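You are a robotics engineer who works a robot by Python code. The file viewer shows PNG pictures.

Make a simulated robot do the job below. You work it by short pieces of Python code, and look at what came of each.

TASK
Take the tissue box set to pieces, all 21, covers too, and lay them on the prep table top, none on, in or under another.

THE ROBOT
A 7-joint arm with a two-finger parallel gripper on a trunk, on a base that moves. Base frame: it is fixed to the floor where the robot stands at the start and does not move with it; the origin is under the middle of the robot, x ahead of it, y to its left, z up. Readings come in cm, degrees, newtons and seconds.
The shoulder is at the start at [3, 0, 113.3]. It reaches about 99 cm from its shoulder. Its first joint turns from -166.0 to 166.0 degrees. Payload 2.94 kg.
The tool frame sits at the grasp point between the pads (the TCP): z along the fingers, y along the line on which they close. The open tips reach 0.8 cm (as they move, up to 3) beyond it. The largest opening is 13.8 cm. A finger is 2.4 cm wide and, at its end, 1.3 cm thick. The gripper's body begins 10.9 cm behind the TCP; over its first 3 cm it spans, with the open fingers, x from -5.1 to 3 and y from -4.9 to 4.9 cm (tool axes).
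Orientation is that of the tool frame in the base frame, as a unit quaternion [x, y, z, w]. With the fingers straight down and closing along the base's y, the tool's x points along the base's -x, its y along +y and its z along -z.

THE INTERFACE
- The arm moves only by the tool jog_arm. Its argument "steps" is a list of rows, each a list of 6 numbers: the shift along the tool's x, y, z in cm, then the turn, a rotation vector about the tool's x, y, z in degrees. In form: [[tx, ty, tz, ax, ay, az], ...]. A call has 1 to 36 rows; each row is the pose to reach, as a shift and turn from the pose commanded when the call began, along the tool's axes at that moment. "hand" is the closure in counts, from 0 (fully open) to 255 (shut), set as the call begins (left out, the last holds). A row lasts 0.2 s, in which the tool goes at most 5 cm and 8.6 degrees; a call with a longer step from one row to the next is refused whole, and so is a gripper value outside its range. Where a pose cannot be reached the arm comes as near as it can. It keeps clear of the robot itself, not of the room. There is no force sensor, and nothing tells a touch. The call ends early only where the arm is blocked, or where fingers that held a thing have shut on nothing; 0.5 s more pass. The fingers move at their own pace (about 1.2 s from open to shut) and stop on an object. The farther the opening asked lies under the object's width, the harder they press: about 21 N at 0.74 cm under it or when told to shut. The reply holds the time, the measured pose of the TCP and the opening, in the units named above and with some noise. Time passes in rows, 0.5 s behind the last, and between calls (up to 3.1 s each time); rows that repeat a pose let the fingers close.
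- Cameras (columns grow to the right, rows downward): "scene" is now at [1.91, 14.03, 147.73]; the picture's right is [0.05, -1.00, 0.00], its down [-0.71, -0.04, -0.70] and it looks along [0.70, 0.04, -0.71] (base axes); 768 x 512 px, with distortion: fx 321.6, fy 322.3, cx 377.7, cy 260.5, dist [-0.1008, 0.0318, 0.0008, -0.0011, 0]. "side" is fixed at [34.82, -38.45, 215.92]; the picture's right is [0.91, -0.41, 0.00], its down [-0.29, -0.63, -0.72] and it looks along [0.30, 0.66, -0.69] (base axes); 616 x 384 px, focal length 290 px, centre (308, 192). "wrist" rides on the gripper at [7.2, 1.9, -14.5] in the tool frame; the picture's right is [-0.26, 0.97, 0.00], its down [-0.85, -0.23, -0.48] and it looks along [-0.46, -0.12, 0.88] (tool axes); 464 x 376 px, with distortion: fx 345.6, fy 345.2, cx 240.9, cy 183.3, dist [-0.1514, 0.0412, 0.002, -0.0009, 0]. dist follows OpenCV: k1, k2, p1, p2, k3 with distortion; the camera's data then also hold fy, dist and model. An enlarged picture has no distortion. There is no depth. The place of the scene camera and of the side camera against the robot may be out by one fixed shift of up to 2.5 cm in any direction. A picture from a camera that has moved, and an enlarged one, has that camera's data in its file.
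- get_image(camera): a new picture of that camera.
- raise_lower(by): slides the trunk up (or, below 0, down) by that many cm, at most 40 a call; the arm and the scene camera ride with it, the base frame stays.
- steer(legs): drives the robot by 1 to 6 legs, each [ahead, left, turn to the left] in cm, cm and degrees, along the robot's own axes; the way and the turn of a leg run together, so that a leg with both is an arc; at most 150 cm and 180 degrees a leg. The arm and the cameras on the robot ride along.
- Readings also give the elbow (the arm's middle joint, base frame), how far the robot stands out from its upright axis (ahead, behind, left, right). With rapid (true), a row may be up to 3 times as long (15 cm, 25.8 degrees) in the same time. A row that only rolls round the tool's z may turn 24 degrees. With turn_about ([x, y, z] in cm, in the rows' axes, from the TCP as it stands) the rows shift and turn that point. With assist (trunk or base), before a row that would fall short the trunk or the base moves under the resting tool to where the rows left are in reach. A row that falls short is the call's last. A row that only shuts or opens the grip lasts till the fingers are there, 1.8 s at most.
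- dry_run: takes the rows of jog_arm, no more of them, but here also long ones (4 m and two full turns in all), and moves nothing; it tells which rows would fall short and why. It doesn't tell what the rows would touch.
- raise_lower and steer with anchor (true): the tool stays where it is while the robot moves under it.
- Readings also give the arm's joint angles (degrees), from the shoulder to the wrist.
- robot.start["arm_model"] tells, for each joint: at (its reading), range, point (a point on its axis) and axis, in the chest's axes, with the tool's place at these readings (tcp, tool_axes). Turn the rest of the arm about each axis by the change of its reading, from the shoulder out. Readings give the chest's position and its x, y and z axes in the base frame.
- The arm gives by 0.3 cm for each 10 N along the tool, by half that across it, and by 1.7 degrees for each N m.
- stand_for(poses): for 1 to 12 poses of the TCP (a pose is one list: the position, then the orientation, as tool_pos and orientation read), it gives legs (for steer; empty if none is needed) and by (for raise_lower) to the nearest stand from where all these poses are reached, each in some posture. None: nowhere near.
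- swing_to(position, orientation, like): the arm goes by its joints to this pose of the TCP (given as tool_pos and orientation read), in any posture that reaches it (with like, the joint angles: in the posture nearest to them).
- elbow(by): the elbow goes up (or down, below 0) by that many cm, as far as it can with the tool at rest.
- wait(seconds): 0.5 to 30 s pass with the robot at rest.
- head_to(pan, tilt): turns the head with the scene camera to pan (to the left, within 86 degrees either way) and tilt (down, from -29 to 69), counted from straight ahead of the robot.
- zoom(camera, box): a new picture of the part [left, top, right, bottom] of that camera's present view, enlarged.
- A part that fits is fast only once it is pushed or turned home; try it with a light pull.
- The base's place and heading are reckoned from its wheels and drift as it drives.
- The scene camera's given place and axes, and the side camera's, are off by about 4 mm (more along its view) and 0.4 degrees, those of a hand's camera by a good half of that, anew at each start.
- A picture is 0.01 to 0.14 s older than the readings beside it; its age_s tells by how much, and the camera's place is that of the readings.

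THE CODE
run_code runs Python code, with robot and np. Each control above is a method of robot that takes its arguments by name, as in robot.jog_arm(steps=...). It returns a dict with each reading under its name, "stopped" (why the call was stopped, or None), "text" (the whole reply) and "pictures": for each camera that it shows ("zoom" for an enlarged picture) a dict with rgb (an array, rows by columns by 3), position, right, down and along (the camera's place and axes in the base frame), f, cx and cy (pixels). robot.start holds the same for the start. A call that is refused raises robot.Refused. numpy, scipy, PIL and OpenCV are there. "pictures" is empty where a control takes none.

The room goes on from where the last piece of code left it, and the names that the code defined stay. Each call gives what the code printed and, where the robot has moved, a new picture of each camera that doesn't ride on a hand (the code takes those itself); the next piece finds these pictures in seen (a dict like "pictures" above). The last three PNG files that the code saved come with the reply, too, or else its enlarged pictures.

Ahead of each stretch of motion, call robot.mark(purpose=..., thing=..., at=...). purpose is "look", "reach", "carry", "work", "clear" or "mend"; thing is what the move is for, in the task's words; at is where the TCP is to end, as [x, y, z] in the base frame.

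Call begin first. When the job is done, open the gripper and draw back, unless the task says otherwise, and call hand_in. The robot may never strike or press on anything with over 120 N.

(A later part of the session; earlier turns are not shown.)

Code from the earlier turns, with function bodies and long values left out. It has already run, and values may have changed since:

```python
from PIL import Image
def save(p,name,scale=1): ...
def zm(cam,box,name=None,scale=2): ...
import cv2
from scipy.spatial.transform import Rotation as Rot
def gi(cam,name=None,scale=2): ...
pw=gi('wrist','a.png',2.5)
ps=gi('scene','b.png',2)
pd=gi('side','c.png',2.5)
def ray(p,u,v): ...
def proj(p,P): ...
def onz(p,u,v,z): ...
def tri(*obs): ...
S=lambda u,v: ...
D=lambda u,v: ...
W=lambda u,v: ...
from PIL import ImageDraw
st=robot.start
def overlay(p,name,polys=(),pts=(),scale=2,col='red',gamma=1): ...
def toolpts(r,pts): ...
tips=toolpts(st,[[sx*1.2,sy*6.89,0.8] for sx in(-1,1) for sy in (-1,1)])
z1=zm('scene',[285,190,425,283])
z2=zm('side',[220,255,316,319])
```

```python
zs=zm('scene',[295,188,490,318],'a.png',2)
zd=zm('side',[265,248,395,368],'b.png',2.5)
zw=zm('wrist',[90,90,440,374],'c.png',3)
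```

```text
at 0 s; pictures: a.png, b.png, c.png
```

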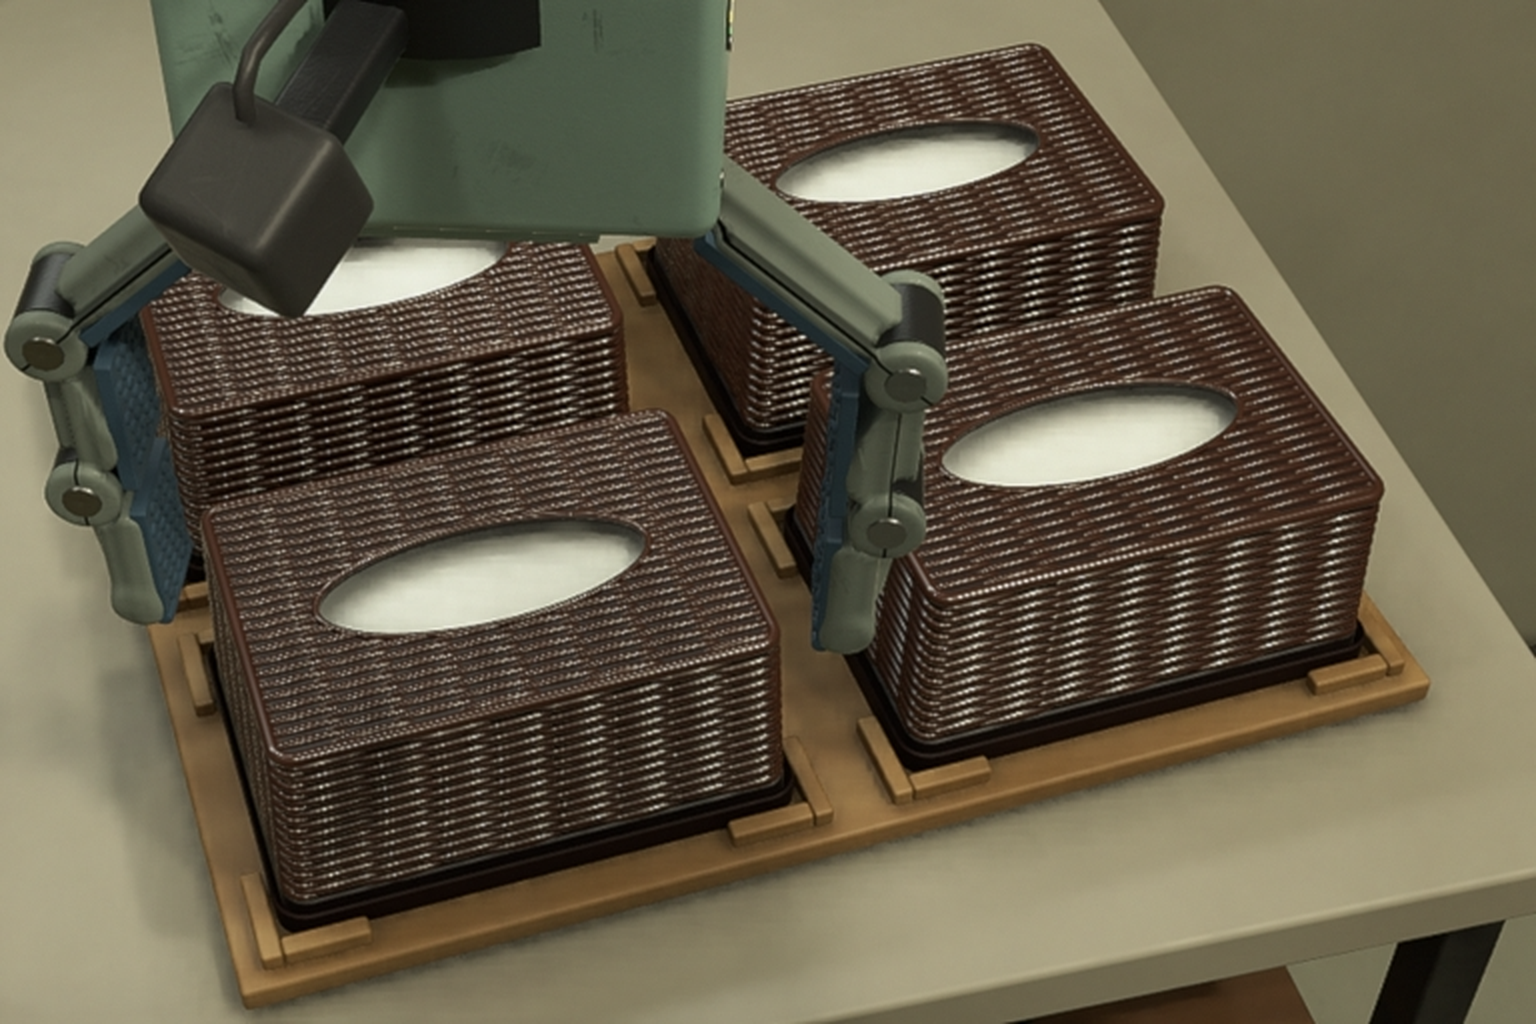

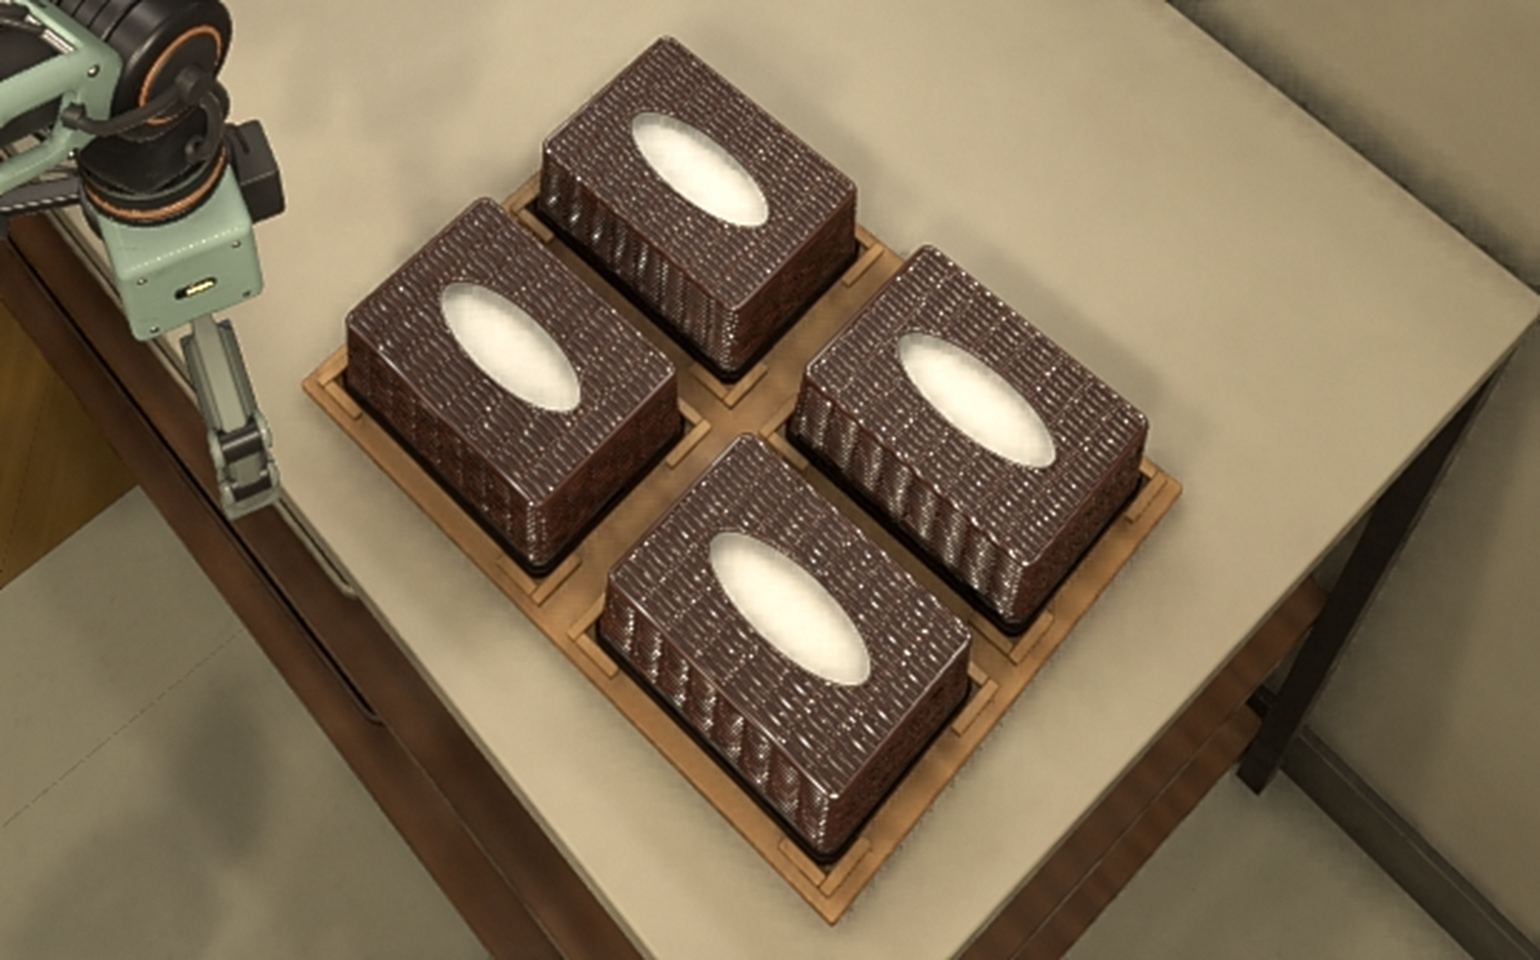

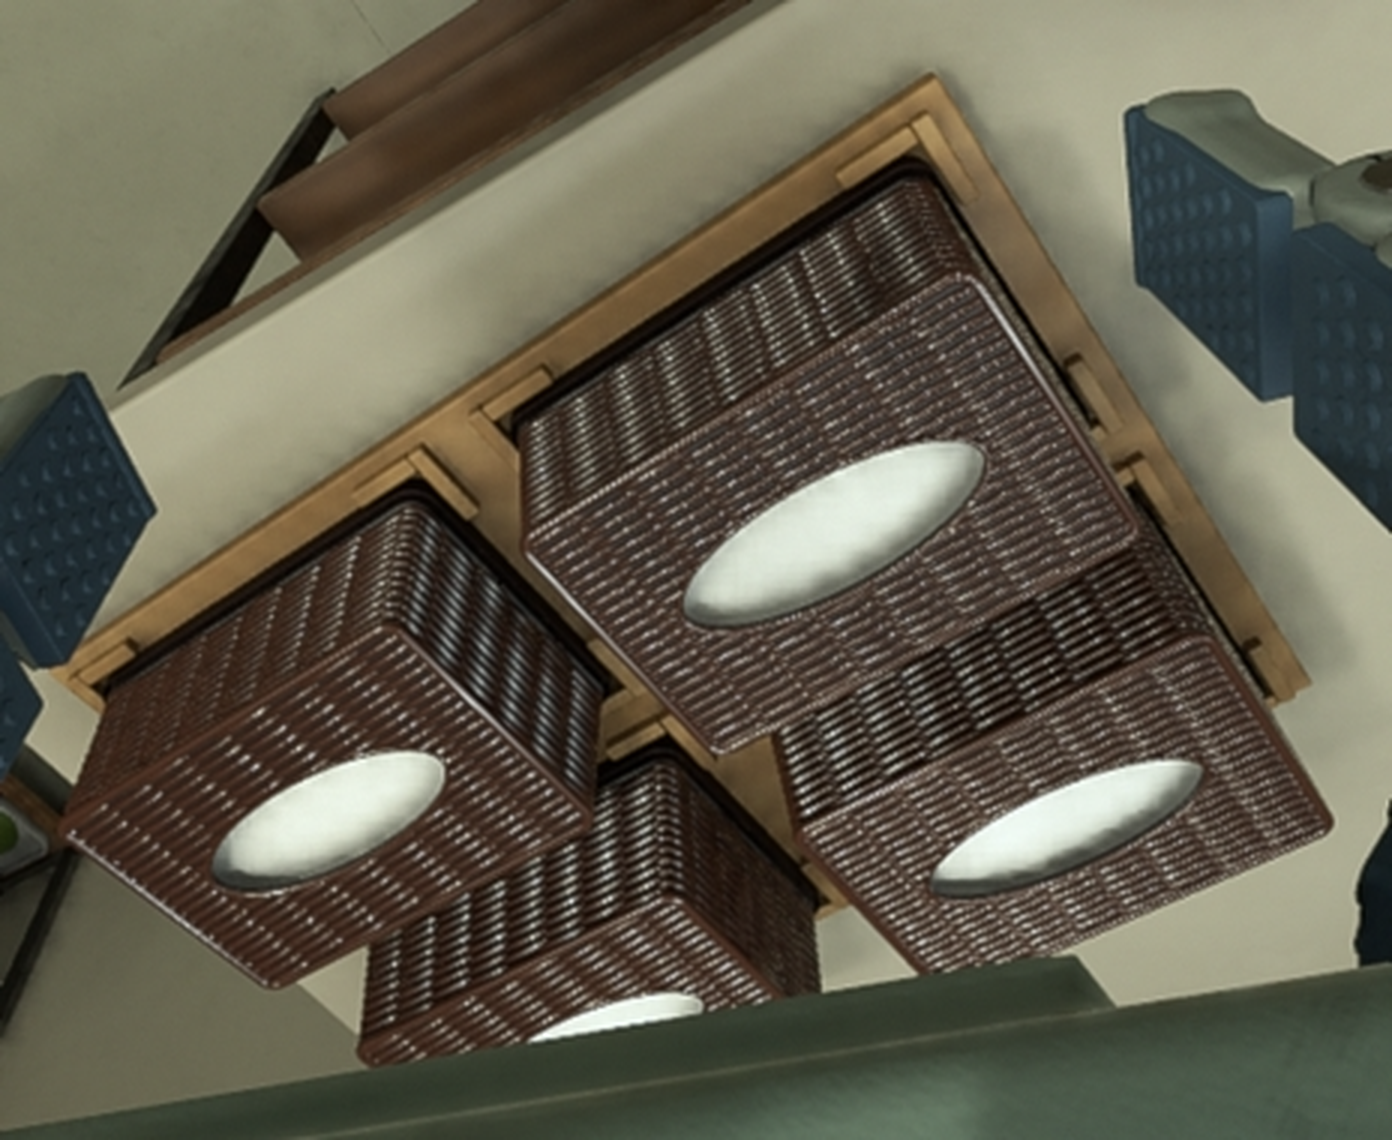

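```python
from scipy.optimize import least_squares
def corr(p,dp,dr):
    q=dict(p); A=np.stack([p['right'],p['down'],p['along']],1)
    B=A@Rot.from_rotvec(np.radians(dr)).as_matrix()
    q['right'],q['down'],q['along']=B.T; q['position']=np.array(p['position'])+dp; return q
PIC={'s':(zs,2,'s'),'d':(zd,2.5,'d'),'w':(zw,3,'w'),'S':(ps,2,'s'),'D':(pd,2.5,'d'),'W':(pw,3,'w'),'z1':(z1,2,'s'),'z2':(z2,2,'d')}
trayobs={(-1,1):dict(s=(246,993),d=(302,383),w=(933,76)),(-1,-1):dict(s=(1429,682),d=(833,918)),(1,-1):dict(d=(1182,485)),(1,1):dict(w=(1309,684))}
covobs=[{(-1,1):dict(s=(277,757),d=(349,322),w=(968,277)),(-1,-1):dict(s=(774,637),d=(538,503),w=(526,548)),(1,-1):dict(s=(664,412),d=(674,370),w=(717,748)),(1,1):dict(s=(207,513),d=(486,199),w=(1132,530))},
{(-1,1):dict(s=(941,599),d=(612,574),w=(392,627)),(-1,-1):dict(s=(1379,492),d=(832,795),w=(65,828)),(1,-1):dict(s=(1225,289),d=(968,636),w=(270,985)),(1,1):dict(d=(746,435),w=(590,824))},
{(-1,1):dict(s=(183,416),d=(545,146),w=(1207,638)),(-1,-1):dict(s=(618,323),d=(736,307),w=(802,834)),(1,-1):dict(d=(854,187)),(1,1):dict(d=(667,38),w=(1329,827))},
{(-1,1):dict(d=(808,370),w=(668,899)),(-1,-1):dict(s=(1159,208),d=(1025,563),w=(361,1052)),(1,-1):dict(s=(1037,46),d=(1146,422)),(1,1):dict(d=(927,247))}]
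tabobs={(-1,1):dict(S=(3,790),D=(495,545)),(1,1):dict(S=(220,426),D=(708,432)),(1,-1):dict(S=(846,337),D=(1067,714)),(-1,-1):dict(S=(1009,591))}
tipobs=[((1,1),dict(z1=(352,846),W=(1148,343))),((-1,1),dict(z1=(380,742),W=(1158,478))),((1,-1),dict(z1=(1249,883),W=(314,552))),((-1,-1),dict(W=(371,661)))]
def R2(y): c,s=np.cos(np.radians(y)),np.sin(np.radians(y)); return np.array([[c,-s],[s,c]])
def res(x,show=False):
    sh=x[0:3]; C={'s':(sh+x[3:6],x[6:9]),'d':(sh+x[9:12],x[12:15]),'w':(x[15:18],x[18:21])}
    cams={k:(corr(p,*C[c]),s) for k,(p,s,c) in PIC.items()}
    r=list(sh/2)+list(x[3:6]/.4)+list(x[6:9]/.3)+list(x[9:12]/.4)+list(x[12:15]/.3)+list(x[15:18]/.2)+list(x[18:21]/.2)
    def ob(P,o,sig):
        for k,uv in o.items():
            c,s=cams[k]; e=proj(c,P)[0]*s-uv; r.extend(e/sig)
            if show: print(k,e,end=';')
    tx,ty,yaw,TA,TB,zt,la,lb,zc=x[21:30]
    for (i,j),o in trayobs.items(): ob(np.r_[[tx,ty]+R2(yaw)@[i*TA,j*TB],zt],o,2.5)
    for n in range(4):
        c=x[30+3*n:33+3*n]
        for (i,j),o in covobs[n].items(): ob(np.r_[c[:2]+R2(c[2])@[i*la,j*lb],zc],o,2.5)
    t=x[42:48]
    for (i,j),o in tabobs.items(): ob(np.r_[t[:2]+R2(t[2])@[i*t[3],j*t[4]],t[5]],o,1.5)
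    r.append((zt-t[5]-.8)/.15)
    for (i,j),o in tipobs: ob(toolpts(st,[i*x[48],j*x[49],x[50]]),o,4)
    r+=[(x[48]-1.15)/.1,(x[49]-6.89)/.08,(x[50]-.7)/.2]
    ob(toolpts(st,[0,-4.9,-11.3]),dict(z2=(506,392)),10)
    return np.array(r)
x0=np.r_[np.zeros(21),68,15,20,15,20,83,6,8,91, 57,22,20,64,3,20,72,27,20,79,8,20, 70,50,16.5,32,58,82,1.15,6.89,.6]
sol=least_squares(res,x0); x=sol.x; res(x,True); print(sol.cost)
sd=np.sqrt(np.diag(np.linalg.inv(sol.jac.T@sol.jac)))
for nm,a,b in [('sh',0,3),('s',3,9),('d',9,15),('w',15,21),('tray',21,30),('cov',30,42),('tab',42,48),('tip',48,51)]: print(nm,x[a:b],sd[a:b])
```

```text
s [0.73 2.15];d [0.76 0.26];w [1.18 2.5 ];s [ 0.14 -0.22];d [-0.98  1.12];d [-0.33 -0.21];w [ 1.01 -0.58];s [3.32 0.36];d [ 0.75 -3.17];w [-1.5  -1.71];s [-0.88  1.  ];d [-0.4   0.38];w [-0.3  -2.86];s [-0.88  2.05];d [-0.35 -1.5 ];w [2.03 3.28];s [2.82 0.55];d [-0.36 -0.09];w [2.82 3.15];s [-1.91 -2.06];d [-0.82  0.76];w [-0.56  1.42];s [-0.45  0.  ];d [ 1.34 -0.31];w [-1.89 -0.45];s [0.9  2.06];d [ 0.44 -0.9 ];w [1.13 0.65];d [ 1.58 -0.6 ];w [-0.66 -3.83];s [-3.59 -2.94];d [ 0.7  -0.97];w [-3.14 -1.63];s [-2.08 -2.39];d [-2.07  0.71];w [-2.25  1.76];d [-0.18  1.3 ];d [-0.65  0.1 ];w [-0.57 -0.92];d [-0.96  1.75];w [ 3.68 -0.92];s [ 0.69 -1.91];d [ 3.12 -0.21];w [-0.85 -0.04];s [0.75 1.89];d [-0.82  0.47];d [-0.59  0.22];S [-0.34 -0.33];D [-0.13  0.26];S [ 0.54 -0.11];D [ 0.31 -0.68];S [-0.75  0.45];D [-1.13  0.07];S [ 1.11 -0.71];z1 [0.38 0.81];W [-0.75  0.37];z1 [-0.05 -0.78];W [ 0.93 -1.61];z1 [-0.84 -0.1 ];W [ 0.72 -0.33];W [-0.07  0.69];z2 [ 2.42 11.18];23.70188721909801
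sh [-1.22  0.54 -0.65] [0.38 0.37 0.49]
s [ 0.02  0.15  0.07 -0.1  -0.21 -0.05] [0.34 0.34 0.35 0.13 0.14 0.12]
d [-0.06 -0.13 -0.09  0.02 -0.25  0.13] [0.34 0.35 0.36 0.16 0.16 0.16]
w [-0.09  0.08 -0.16  0.06 -0.04  0.03] [0.07 0.06 0.15 0.12 0.12 0.12]
tray [66.5  16.24 21.43 15.69 20.63 83.18  5.41  7.71 90.9 ] [0.24 0.1  0.17 0.12 0.13 0.3  0.04 0.05 0.23]
cov [55.31 23.11 21.24 62.91  3.56 21.02 70.15 28.94 21.38 77.77  9.37 21.39] [0.16 0.07 0.22 0.2  0.12 0.24 0.24 0.11 0.31 0.28 0.12 0.33]
tab [67.98 49.7  16.69 32.62 57.99 82.32] [0.3  0.29 0.18 0.24 0.4  0.32]
tip [1.16 6.92 0.62] [0.03 0.05 0.15]
at 0 s; pictures: none, as the robot has not moved
```

```python
XC=x.copy()
CAL={'scene':(x[0:3]+x[3:6],x[6:9].copy()),'side':(x[0:3]+x[9:12],x[12:15].copy()),'wrist':(x[15:18].copy(),x[18:21].copy())}
TY=16.69; ZT=82.3
TO=x[42:44]+R2(TY)@[-x[45],-x[46]]
def T2B(a,b,z=None):
    q=TO+R2(TY)@[a,b]; return q if z is None else np.r_[q,z]
def B2T(P): return np.r_[R2(-TY)@(np.array(P[:2])-TO),P[2:]]
cs=corr(ps,*CAL['scene']); cd=corr(pd,*CAL['side'])
print('robot',B2T([0,0]),'tray',B2T(x[21:23]),[B2T(x[30+3*n:32+3*n]) for n in range(4)])
print('leg feet',B2T(onz(cs,891/2,797/2,0)),B2T(onz(cs,368/2,919/2,0)))
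print('bench foot',B2T(onz(cd,529/2.5,789/2.5,0)))
print('bench top',B2T(tri((cs,397/2,1015/2),(cd,400/2.5,542/2.5))[0]),tri((cs,397/2,1015/2),(cd,400/2.5,542/2.5)))
print('printer',[B2T(onz(cs,u/2,v/2,ZT)) for u,v in[(396,455),(470,443),(474,408)]])
print('wall',B2T(onz(cs,1030/2,548/2,0)),B2T(onz(cd,1050/2.5,935/2.5,0)))
zm('side',[0,180,330,384],'a.png',2.5)
zm('scene',[0,280,400,512],'b.png',2)
zm('scene',[300,280,640,512],'c.png',2)
```

```text
robot [-46.77  29.91] tray [21.59 26.37] [array([12.85, 36.16]), array([14.52, 15.26]), array([28.74, 37.48]), array([30.42, 16.55])]
leg feet [5.23 0.88 0.  ] [  5.08 115.46   0.  ]
bench foot [-19.64 101.37   0.  ]
bench top [-32.74  42.38 158.06] (array([  9.86,  15.97, 158.06]), [11.25, 11.25])
printer [array([48.23, 82.44, 82.3 ]), array([48.31, 70.51, 82.3 ]), array([58.38, 70.62, 82.3 ])]
wall [ 66.78 -70.26   0.  ] [ 64.1  -21.99   0.  ]
at 0 s; pictures: a.png, b.png, c.png
```

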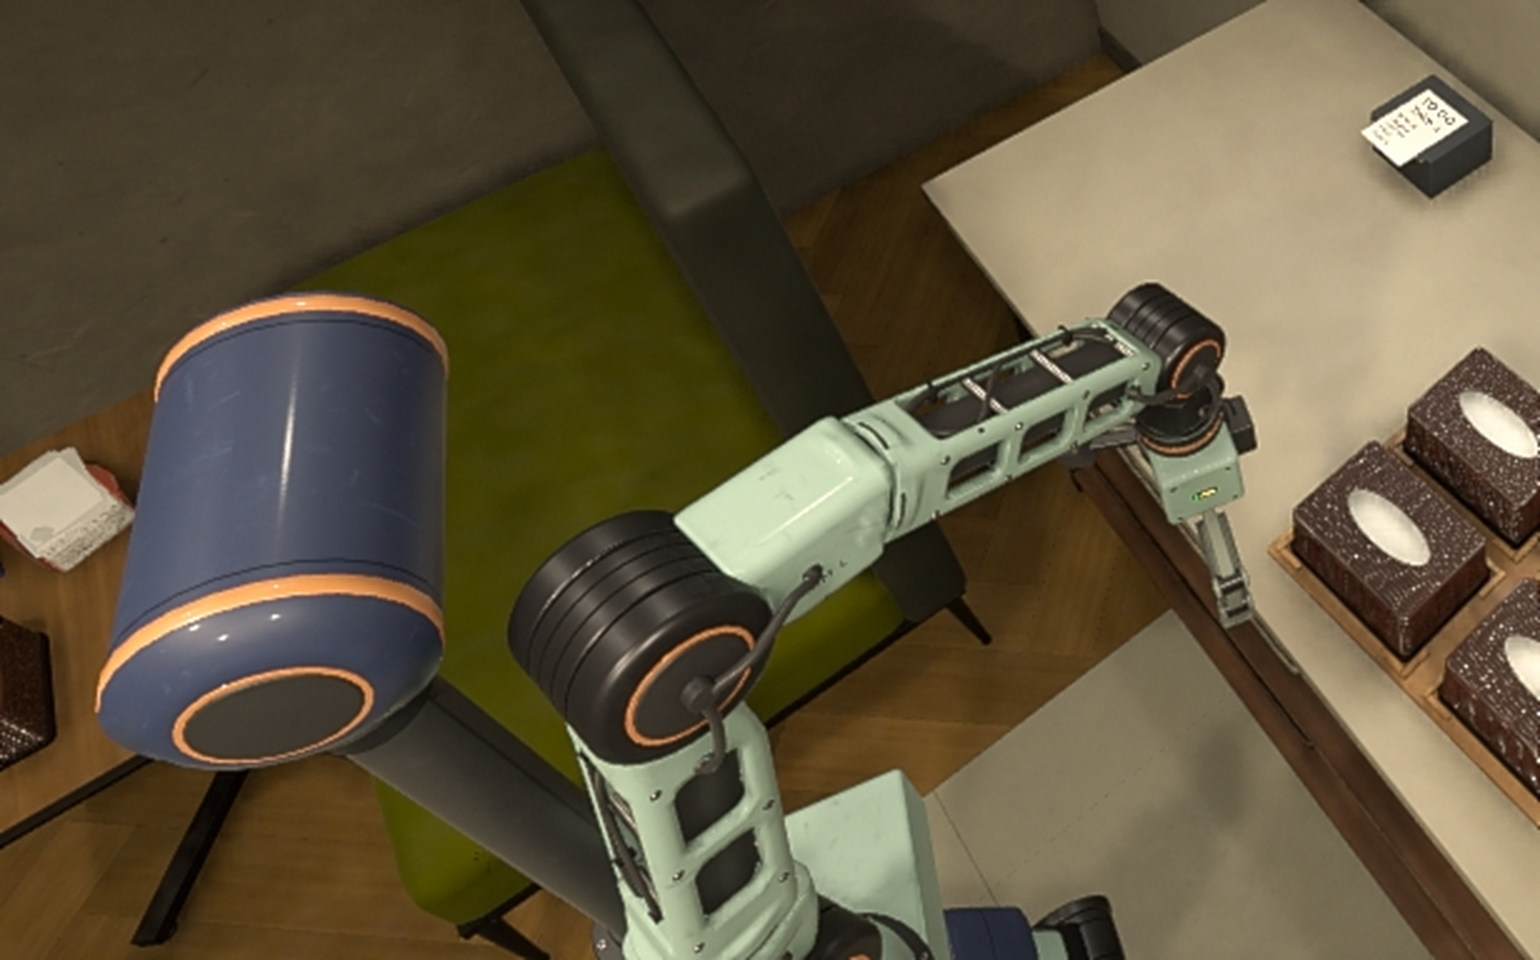

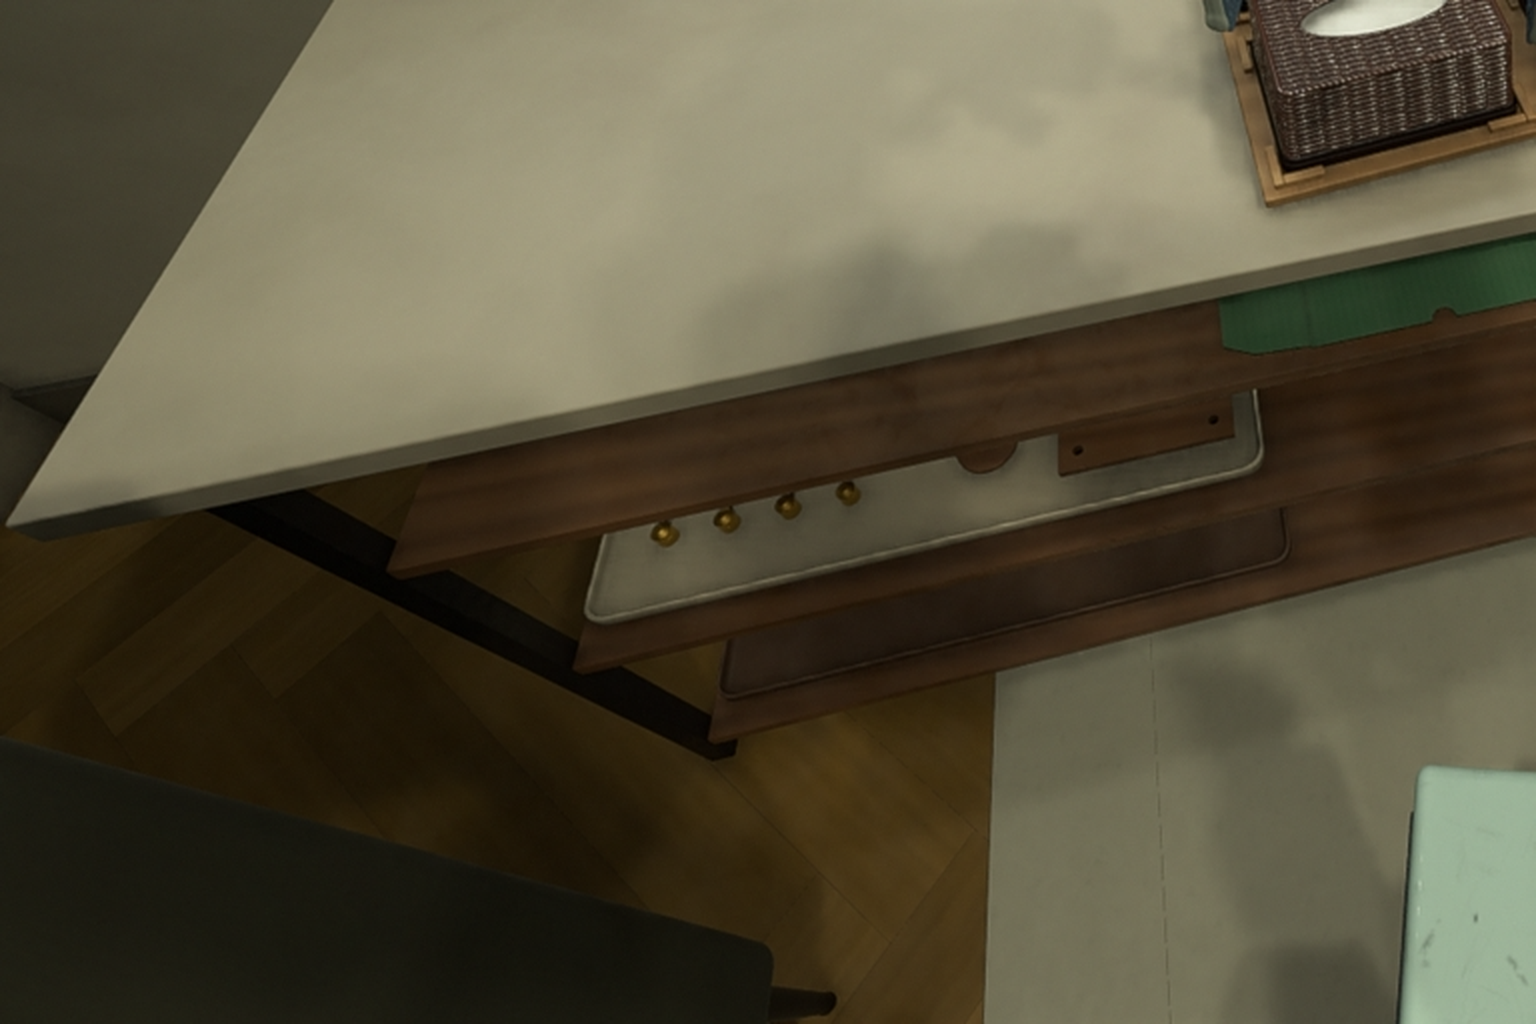

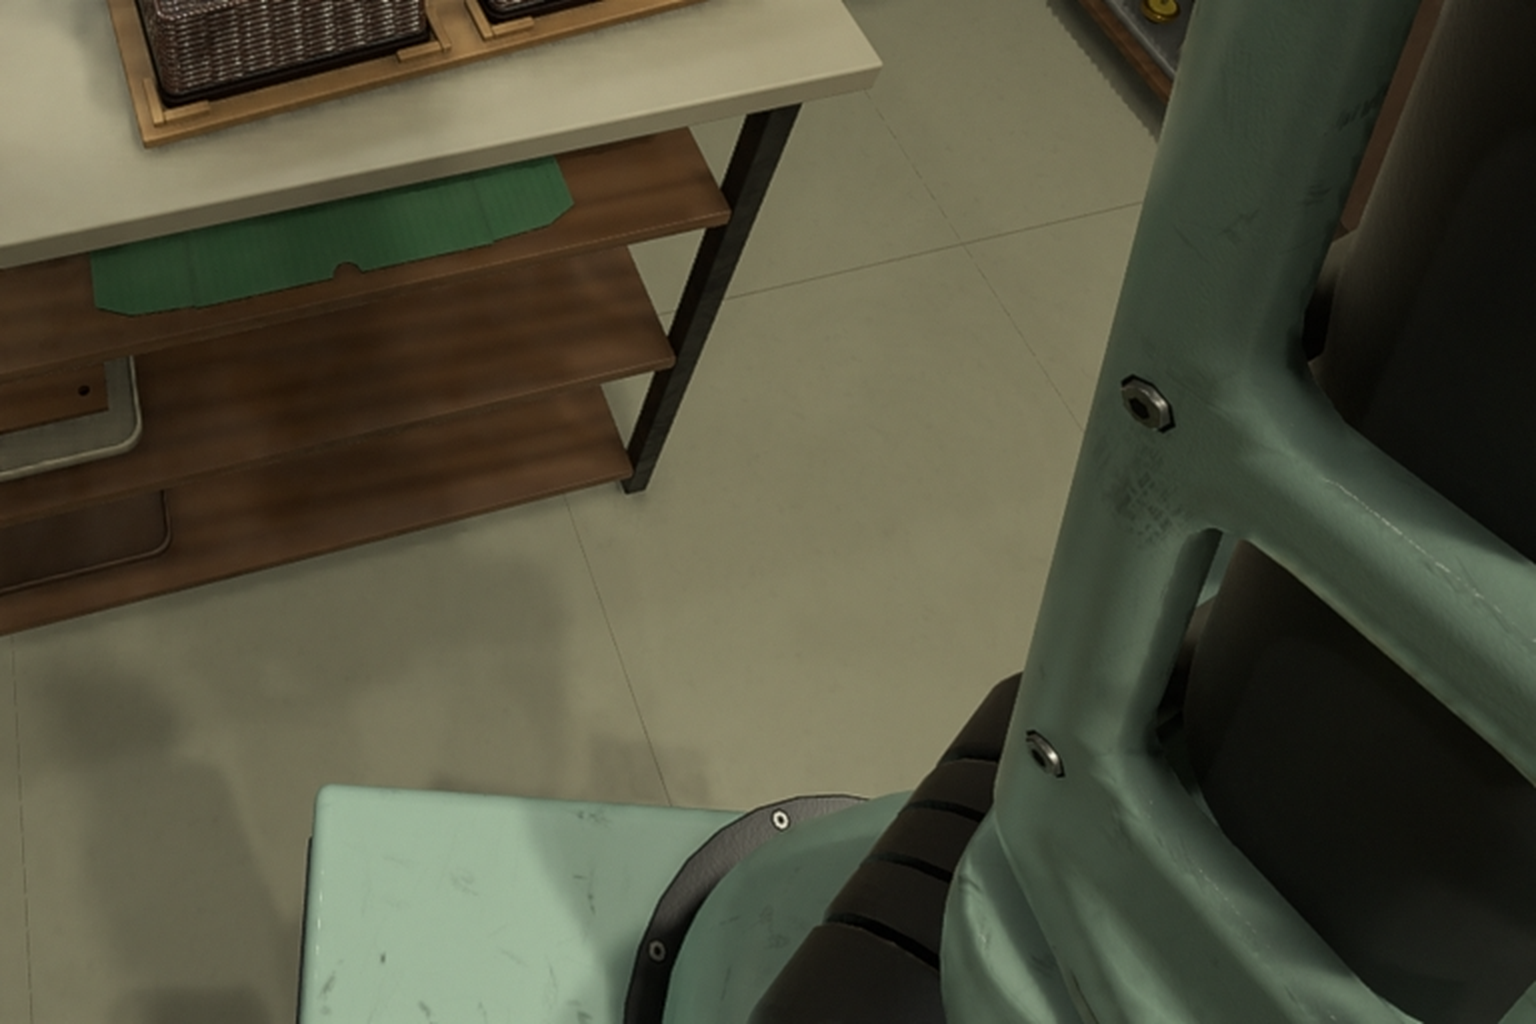

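```python
def cz(cam,box,name=None,scale=2): return corr(zm(cam,box,name,scale),*CAL[cam])
A=cz('side',[0,180,330,384]); Bq=cz('scene',[0,280,400,512]); Cq=cz('scene',[300,280,640,512])
print('FR foot',[B2T(onz(Cq,u/2,v/2,0)) for u,v in[(626,493),(645,490)]])
print('FL foot',[B2T(onz(Bq,u/2,v/2,0)) for u,v in[(714,760),(735,755)]])
czd=corr(zd,*CAL['side'])
print('BR foot',[B2T(onz(czd,u/2.5,v/2.5,0)) for u,v in[(1236,776),(1258,795),(1272,780)]])
def plane(p,uv1,uv2):
    o,d1=ray(p,*uv1); o,d2=ray(p,*uv2); return o,np.cross(d1,d2)
def onpl(p,uv,pl):
    o,d=ray(p,*uv); return o+d*((pl[0]-o)@pl[1])/(d@pl[1])
pl=plane(Bq,(0,370),(380,472))
print('bench top corner',B2T(onpl(A,(750/2.5,170/2.5),pl)),B2T(onpl(A,(965/2.5,578/2.5),pl)))
print('bench foot',B2T(tri((A,988/2.5,641/2.5),(Bq,831/2,1001/2))[0]),B2T(onz(cd,290/2.5,960/2.5,3)),B2T(onz(A,400/2.5,890/2.5,35)))
# shelf fronts
for uv in [((388,570),(1200,400)),((574,668),(1200,512)),((708,738),(1200,618))]:
    pl=plane(Bq,np.array(uv[0])/2,np.array(uv[1])/2)
    print([B2T(onpl(A,np.array(q)/2.5,pl)) for q in [(1420,955),(1085,490)]])
zm('side',[150,320,270,384],'a.png',2)
```

```text
FR foot [array([5.23, 2.09, 0.  ]), array([ 5.05, -0.08,  0.  ])]
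FL foot [array([  4.95, 116.11,   0.  ]), array([  4.92, 113.96,   0.  ])]
BR foot [array([62.77,  2.41,  0.  ]), array([62.96,  0.22,  0.  ]), array([64.84,  0.17, -0.  ])]
bench top corner [-18.41  95.94 115.78] [-18.58  95.91  28.86]
bench foot [-19.65  99.84   2.64] [-85.35 100.03   3.  ] [-86.84 101.03  35.  ]
[array([-6.36,  9.18, 77.46]), array([-5.66, 67.19, 77.5 ])]
[array([-3.33, 13.18, 55.74]), array([-1.61, 84.13, 49.52])]
[array([ 2.83, 21.3 , 11.59]), array([  4.2 , 108.46,   9.33])]
at 0 s; pictures: a.png
```

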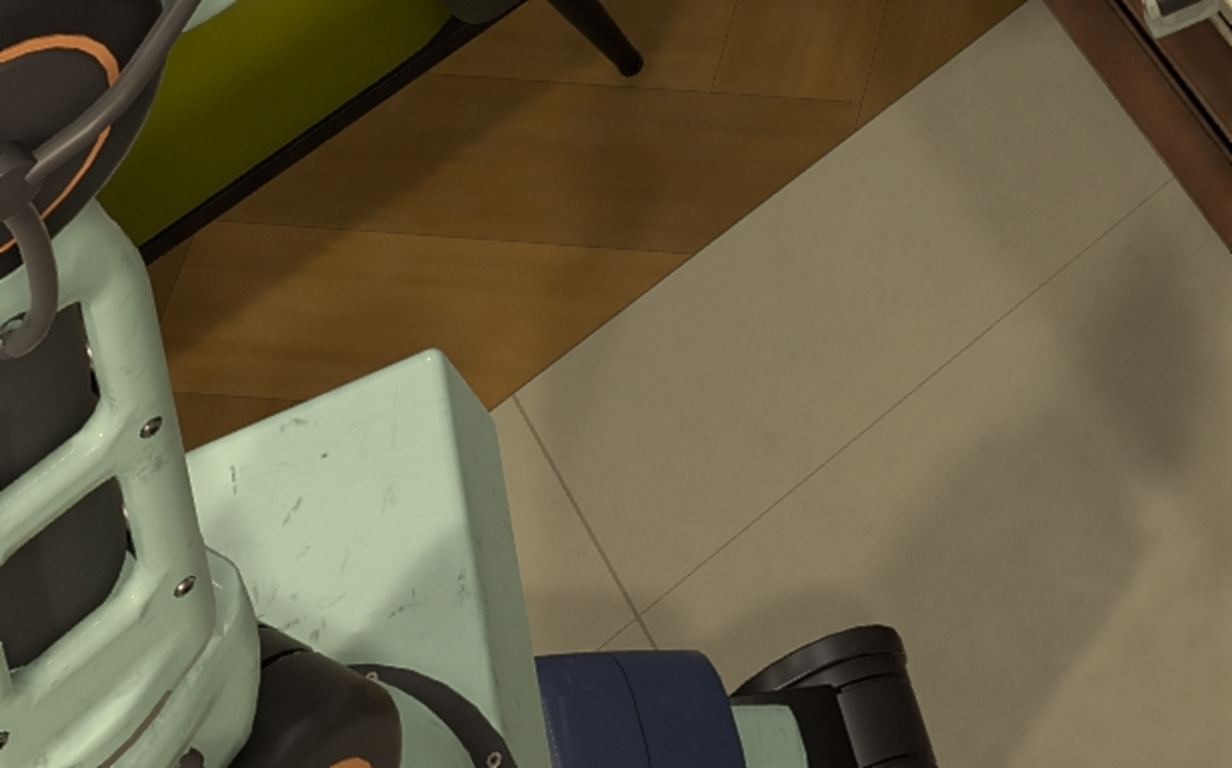

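```python
AM=robot.start['arm_model']
def fk(q):
    Rm=np.eye(3); t=np.zeros(3); pts=[]
    for i in range(7):
        p=np.array(AM['point'][i]); ax=np.array(AM['axis'][i]); ax=ax/np.linalg.norm(ax)
        pts.append(Rm@p+t)
        Ri=Rot.from_rotvec(ax*np.radians(q[i]-AM['at'][i])).as_matrix()
        t=t+Rm@(p-Ri@p); Rm=Rm@Ri
    return np.array(pts),Rm@np.array(AM['tcp'])+t,Rm
for j4 in(2,10,20,30,40,60,147):
    q=list(AM['at']); q[3]=j4; P,_,_=fk(q); print(j4,np.linalg.norm(P[5]-P[1]))
tc=XC[21:23]; 
print([B2T(tc+R2(XC[23])@[i*XC[24],j*XC[25]]) for i in(-1,1) for j in(-1,1)])
P1=cz('scene',[170,170,270,240],'a.png',1.5); P2=cz('side',[270,185,340,230],'b.png',2)
```

```text
2 71.10987214273526
10 71.32738900576726
20 71.11074640543431
30 70.3530157873986
40 69.05996747528465
60 64.91130949431344
147 26.741960397502062
[array([7.66, 4.51]), array([ 4.25, 45.63]), array([38.94,  7.1 ]), array([35.53, 48.23])]
at 0 s; pictures: a.png, b.png
```

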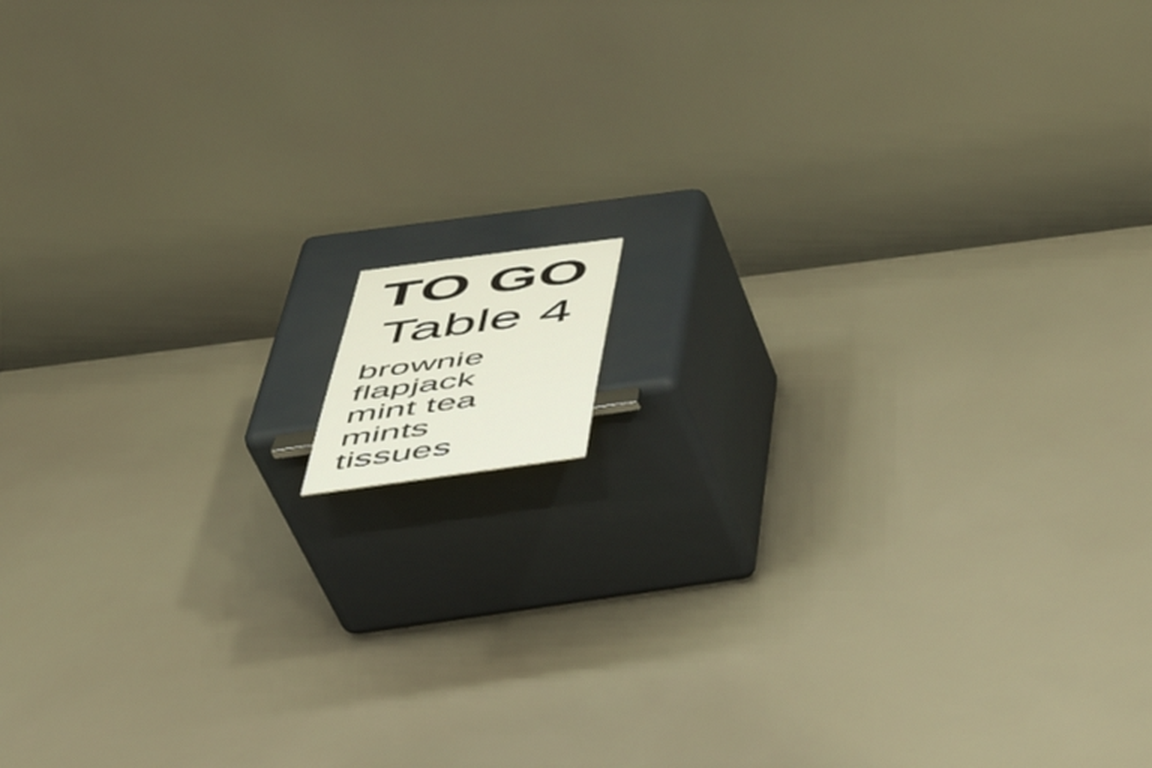

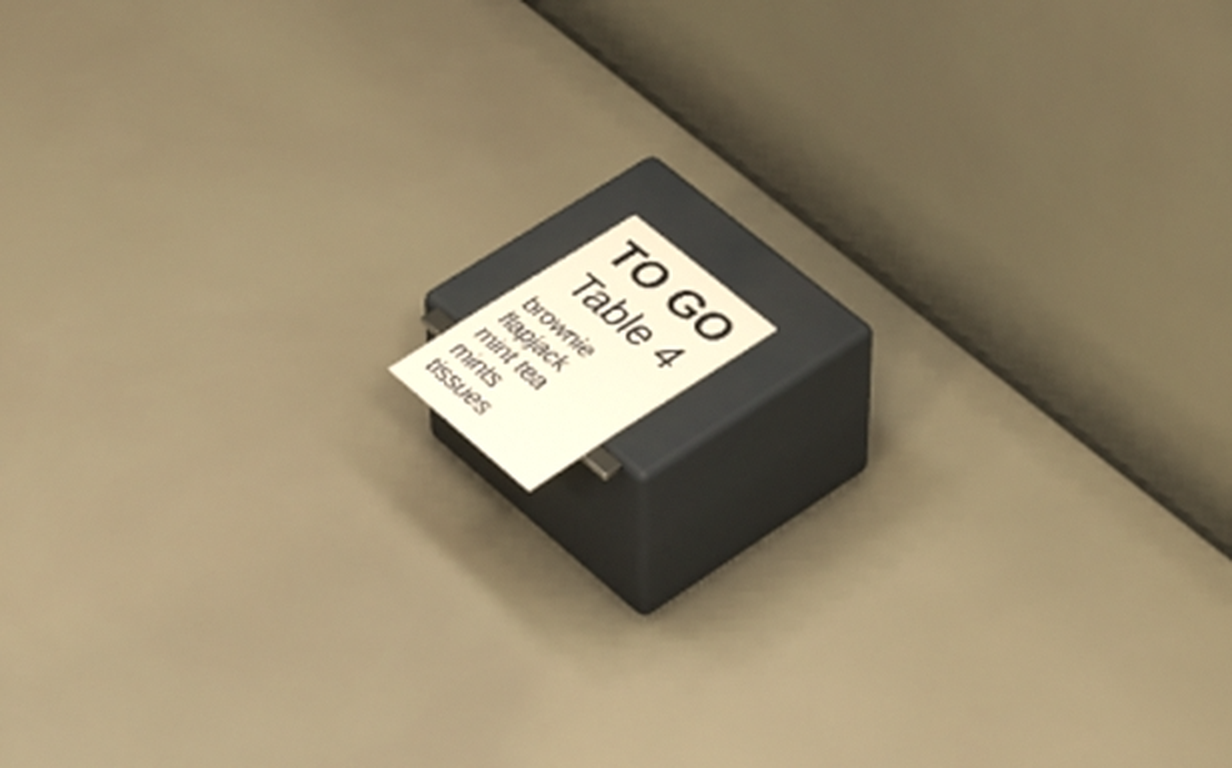

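```python
print('ticket',[B2T(tri((P1,u/1.5,v/1.5),(P2,u2/2,v2/2))[0]) for u,v,u2,v2 in[(301,495,388,369),(586,457,530,491),(623,238,777,328),(360,271,635,214)]])
TICKET=[B2T(tri((P1,u/1.5,v/1.5),(P2,u2/2,v2/2))[0]) for u,v,u2,v2 in[(301,495,388,369),(586,457,530,491),(623,238,777,328),(360,271,635,214)]]
TO0,TY0=TO.copy(),TY
COV=[np.r_[B2T(XC[30+3*n:32+3*n]),XC[32+3*n]-TY] for n in range(4)]
TRAY=np.r_[B2T(XC[21:23]),XC[23]-TY]
def leg_to(r,a,b,hd=0):
    X,Y,H=r['robot x, y, heading']; th=TY+hd-H
    d=R2(-H)@(T2B(a,b)-[X,Y]); v=R2(-th/2)@d/np.sinc(np.radians(th/2)/np.pi)
    return [float(v[0]),float(v[1]),float(th)]
L=leg_to(st,-28,46); print(L)
robot.mark(purpose='reach',thing='cover',at=[float(v) for v in T2B(*COV[2][:2],90)])
cur=robot.steer(legs=[L]); print(cur['text']); print(B2T(cur['robot x, y, heading'][:2]))
```

```text
ticket [array([44.67, 80.28, 89.64]), array([44.79, 72.71, 89.55]), array([56.17, 72.79, 89.66]), array([56.13, 80.39, 89.67])]
[16.147673569130582, 18.831537745309877, 17.09]
clock: 2.4
tool_pos: [43.72, 51.35, 108.47]
orientation: [-0.147, 0.989, 0.0, -0.001]
grip_width: 13.77
joint angles: [-43.5, 7.5, -14.8, 109.9, 2.1, 62.9, 27.8]
elbow: [20.48, 28.33, 148.28]
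trunk travel left (down, up): [-35.3, 10.1]
robot x, y, heading: [12.84, 20.96, 17.3]
stands out: [43.4, 28.3, 29.5, 28.3]
chest position: [12.99, 20.82, 113.31]
chest axes: [[0.9562, 0.2927, 0.0], [-0.2927, 0.9562, 0.0002], [0.0, -0.0002, 1.0]]
head pan, tilt: [3.1, 45.5]
[-28.45  46.3 ]
at 2 s; pictures: scene, side
```

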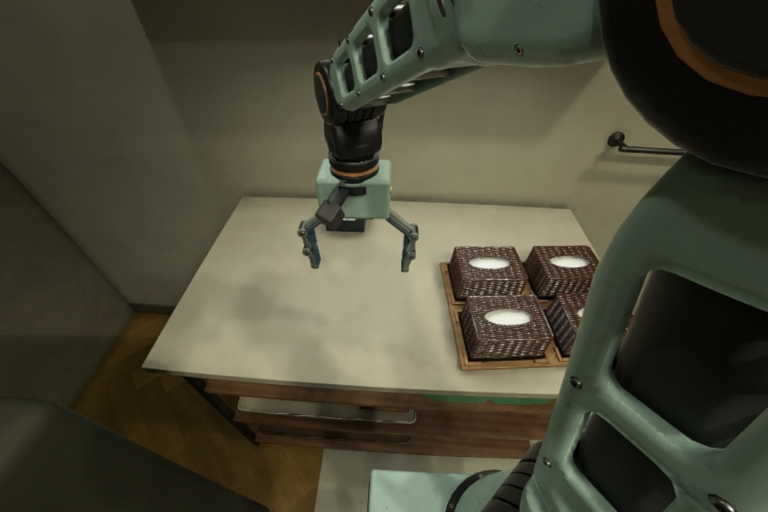

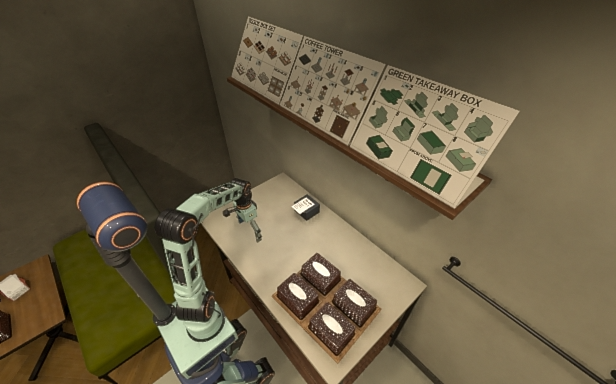

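```python
def rect(a,b,yaw,ha,hb,z):
    return np.array([T2B(*(np.array([a,b])+R2(yaw)@[i*ha,j*hb]),z) for i,j in[(-1,-1),(-1,1),(1,1),(1,-1)]])
def model():
    return [rect(*TRAY,XC[24],XC[25],XC[26]),rect(XC[45],XC[46],0,XC[45],XC[46],ZT),[T2B(*q) for q in TICKET]]+[rect(*c,XC[27],XC[28],XC[29]) for c in COV]
tips=toolpts(cur,[[sx*1.16,sy*6.92,0.62] for sx in(-1,1) for sy in (-1,1)])
s2=zm('scene',[425,235,635,375]); overlay(corr(s2,*CAL['scene']),'a.png',model())
s3=zm('scene',[130,180,440,390]); overlay(corr(s3,*CAL['scene']),'b.png',model(),tips)
w2=gi('wrist'); overlay(corr(w2,*CAL['wrist']),'c.png',model(),tips,scale=3)
print(s2['position'],s2['right'],s2['along'],seen['side']['position'],seen['side']['right'],w2['position'],w2['right'])
```

```text
[ 10.73  34.83 147.73] [ 0.34 -0.94 -0.  ] [ 0.66  0.24 -0.71] [ 34.82 -38.46 215.92] [ 0.91 -0.41  0.  ] [ 36.23  51.14 122.98] [-0.03  1.   -0.  ]
at 2 s; pictures: a.png, b.png, c.png
```

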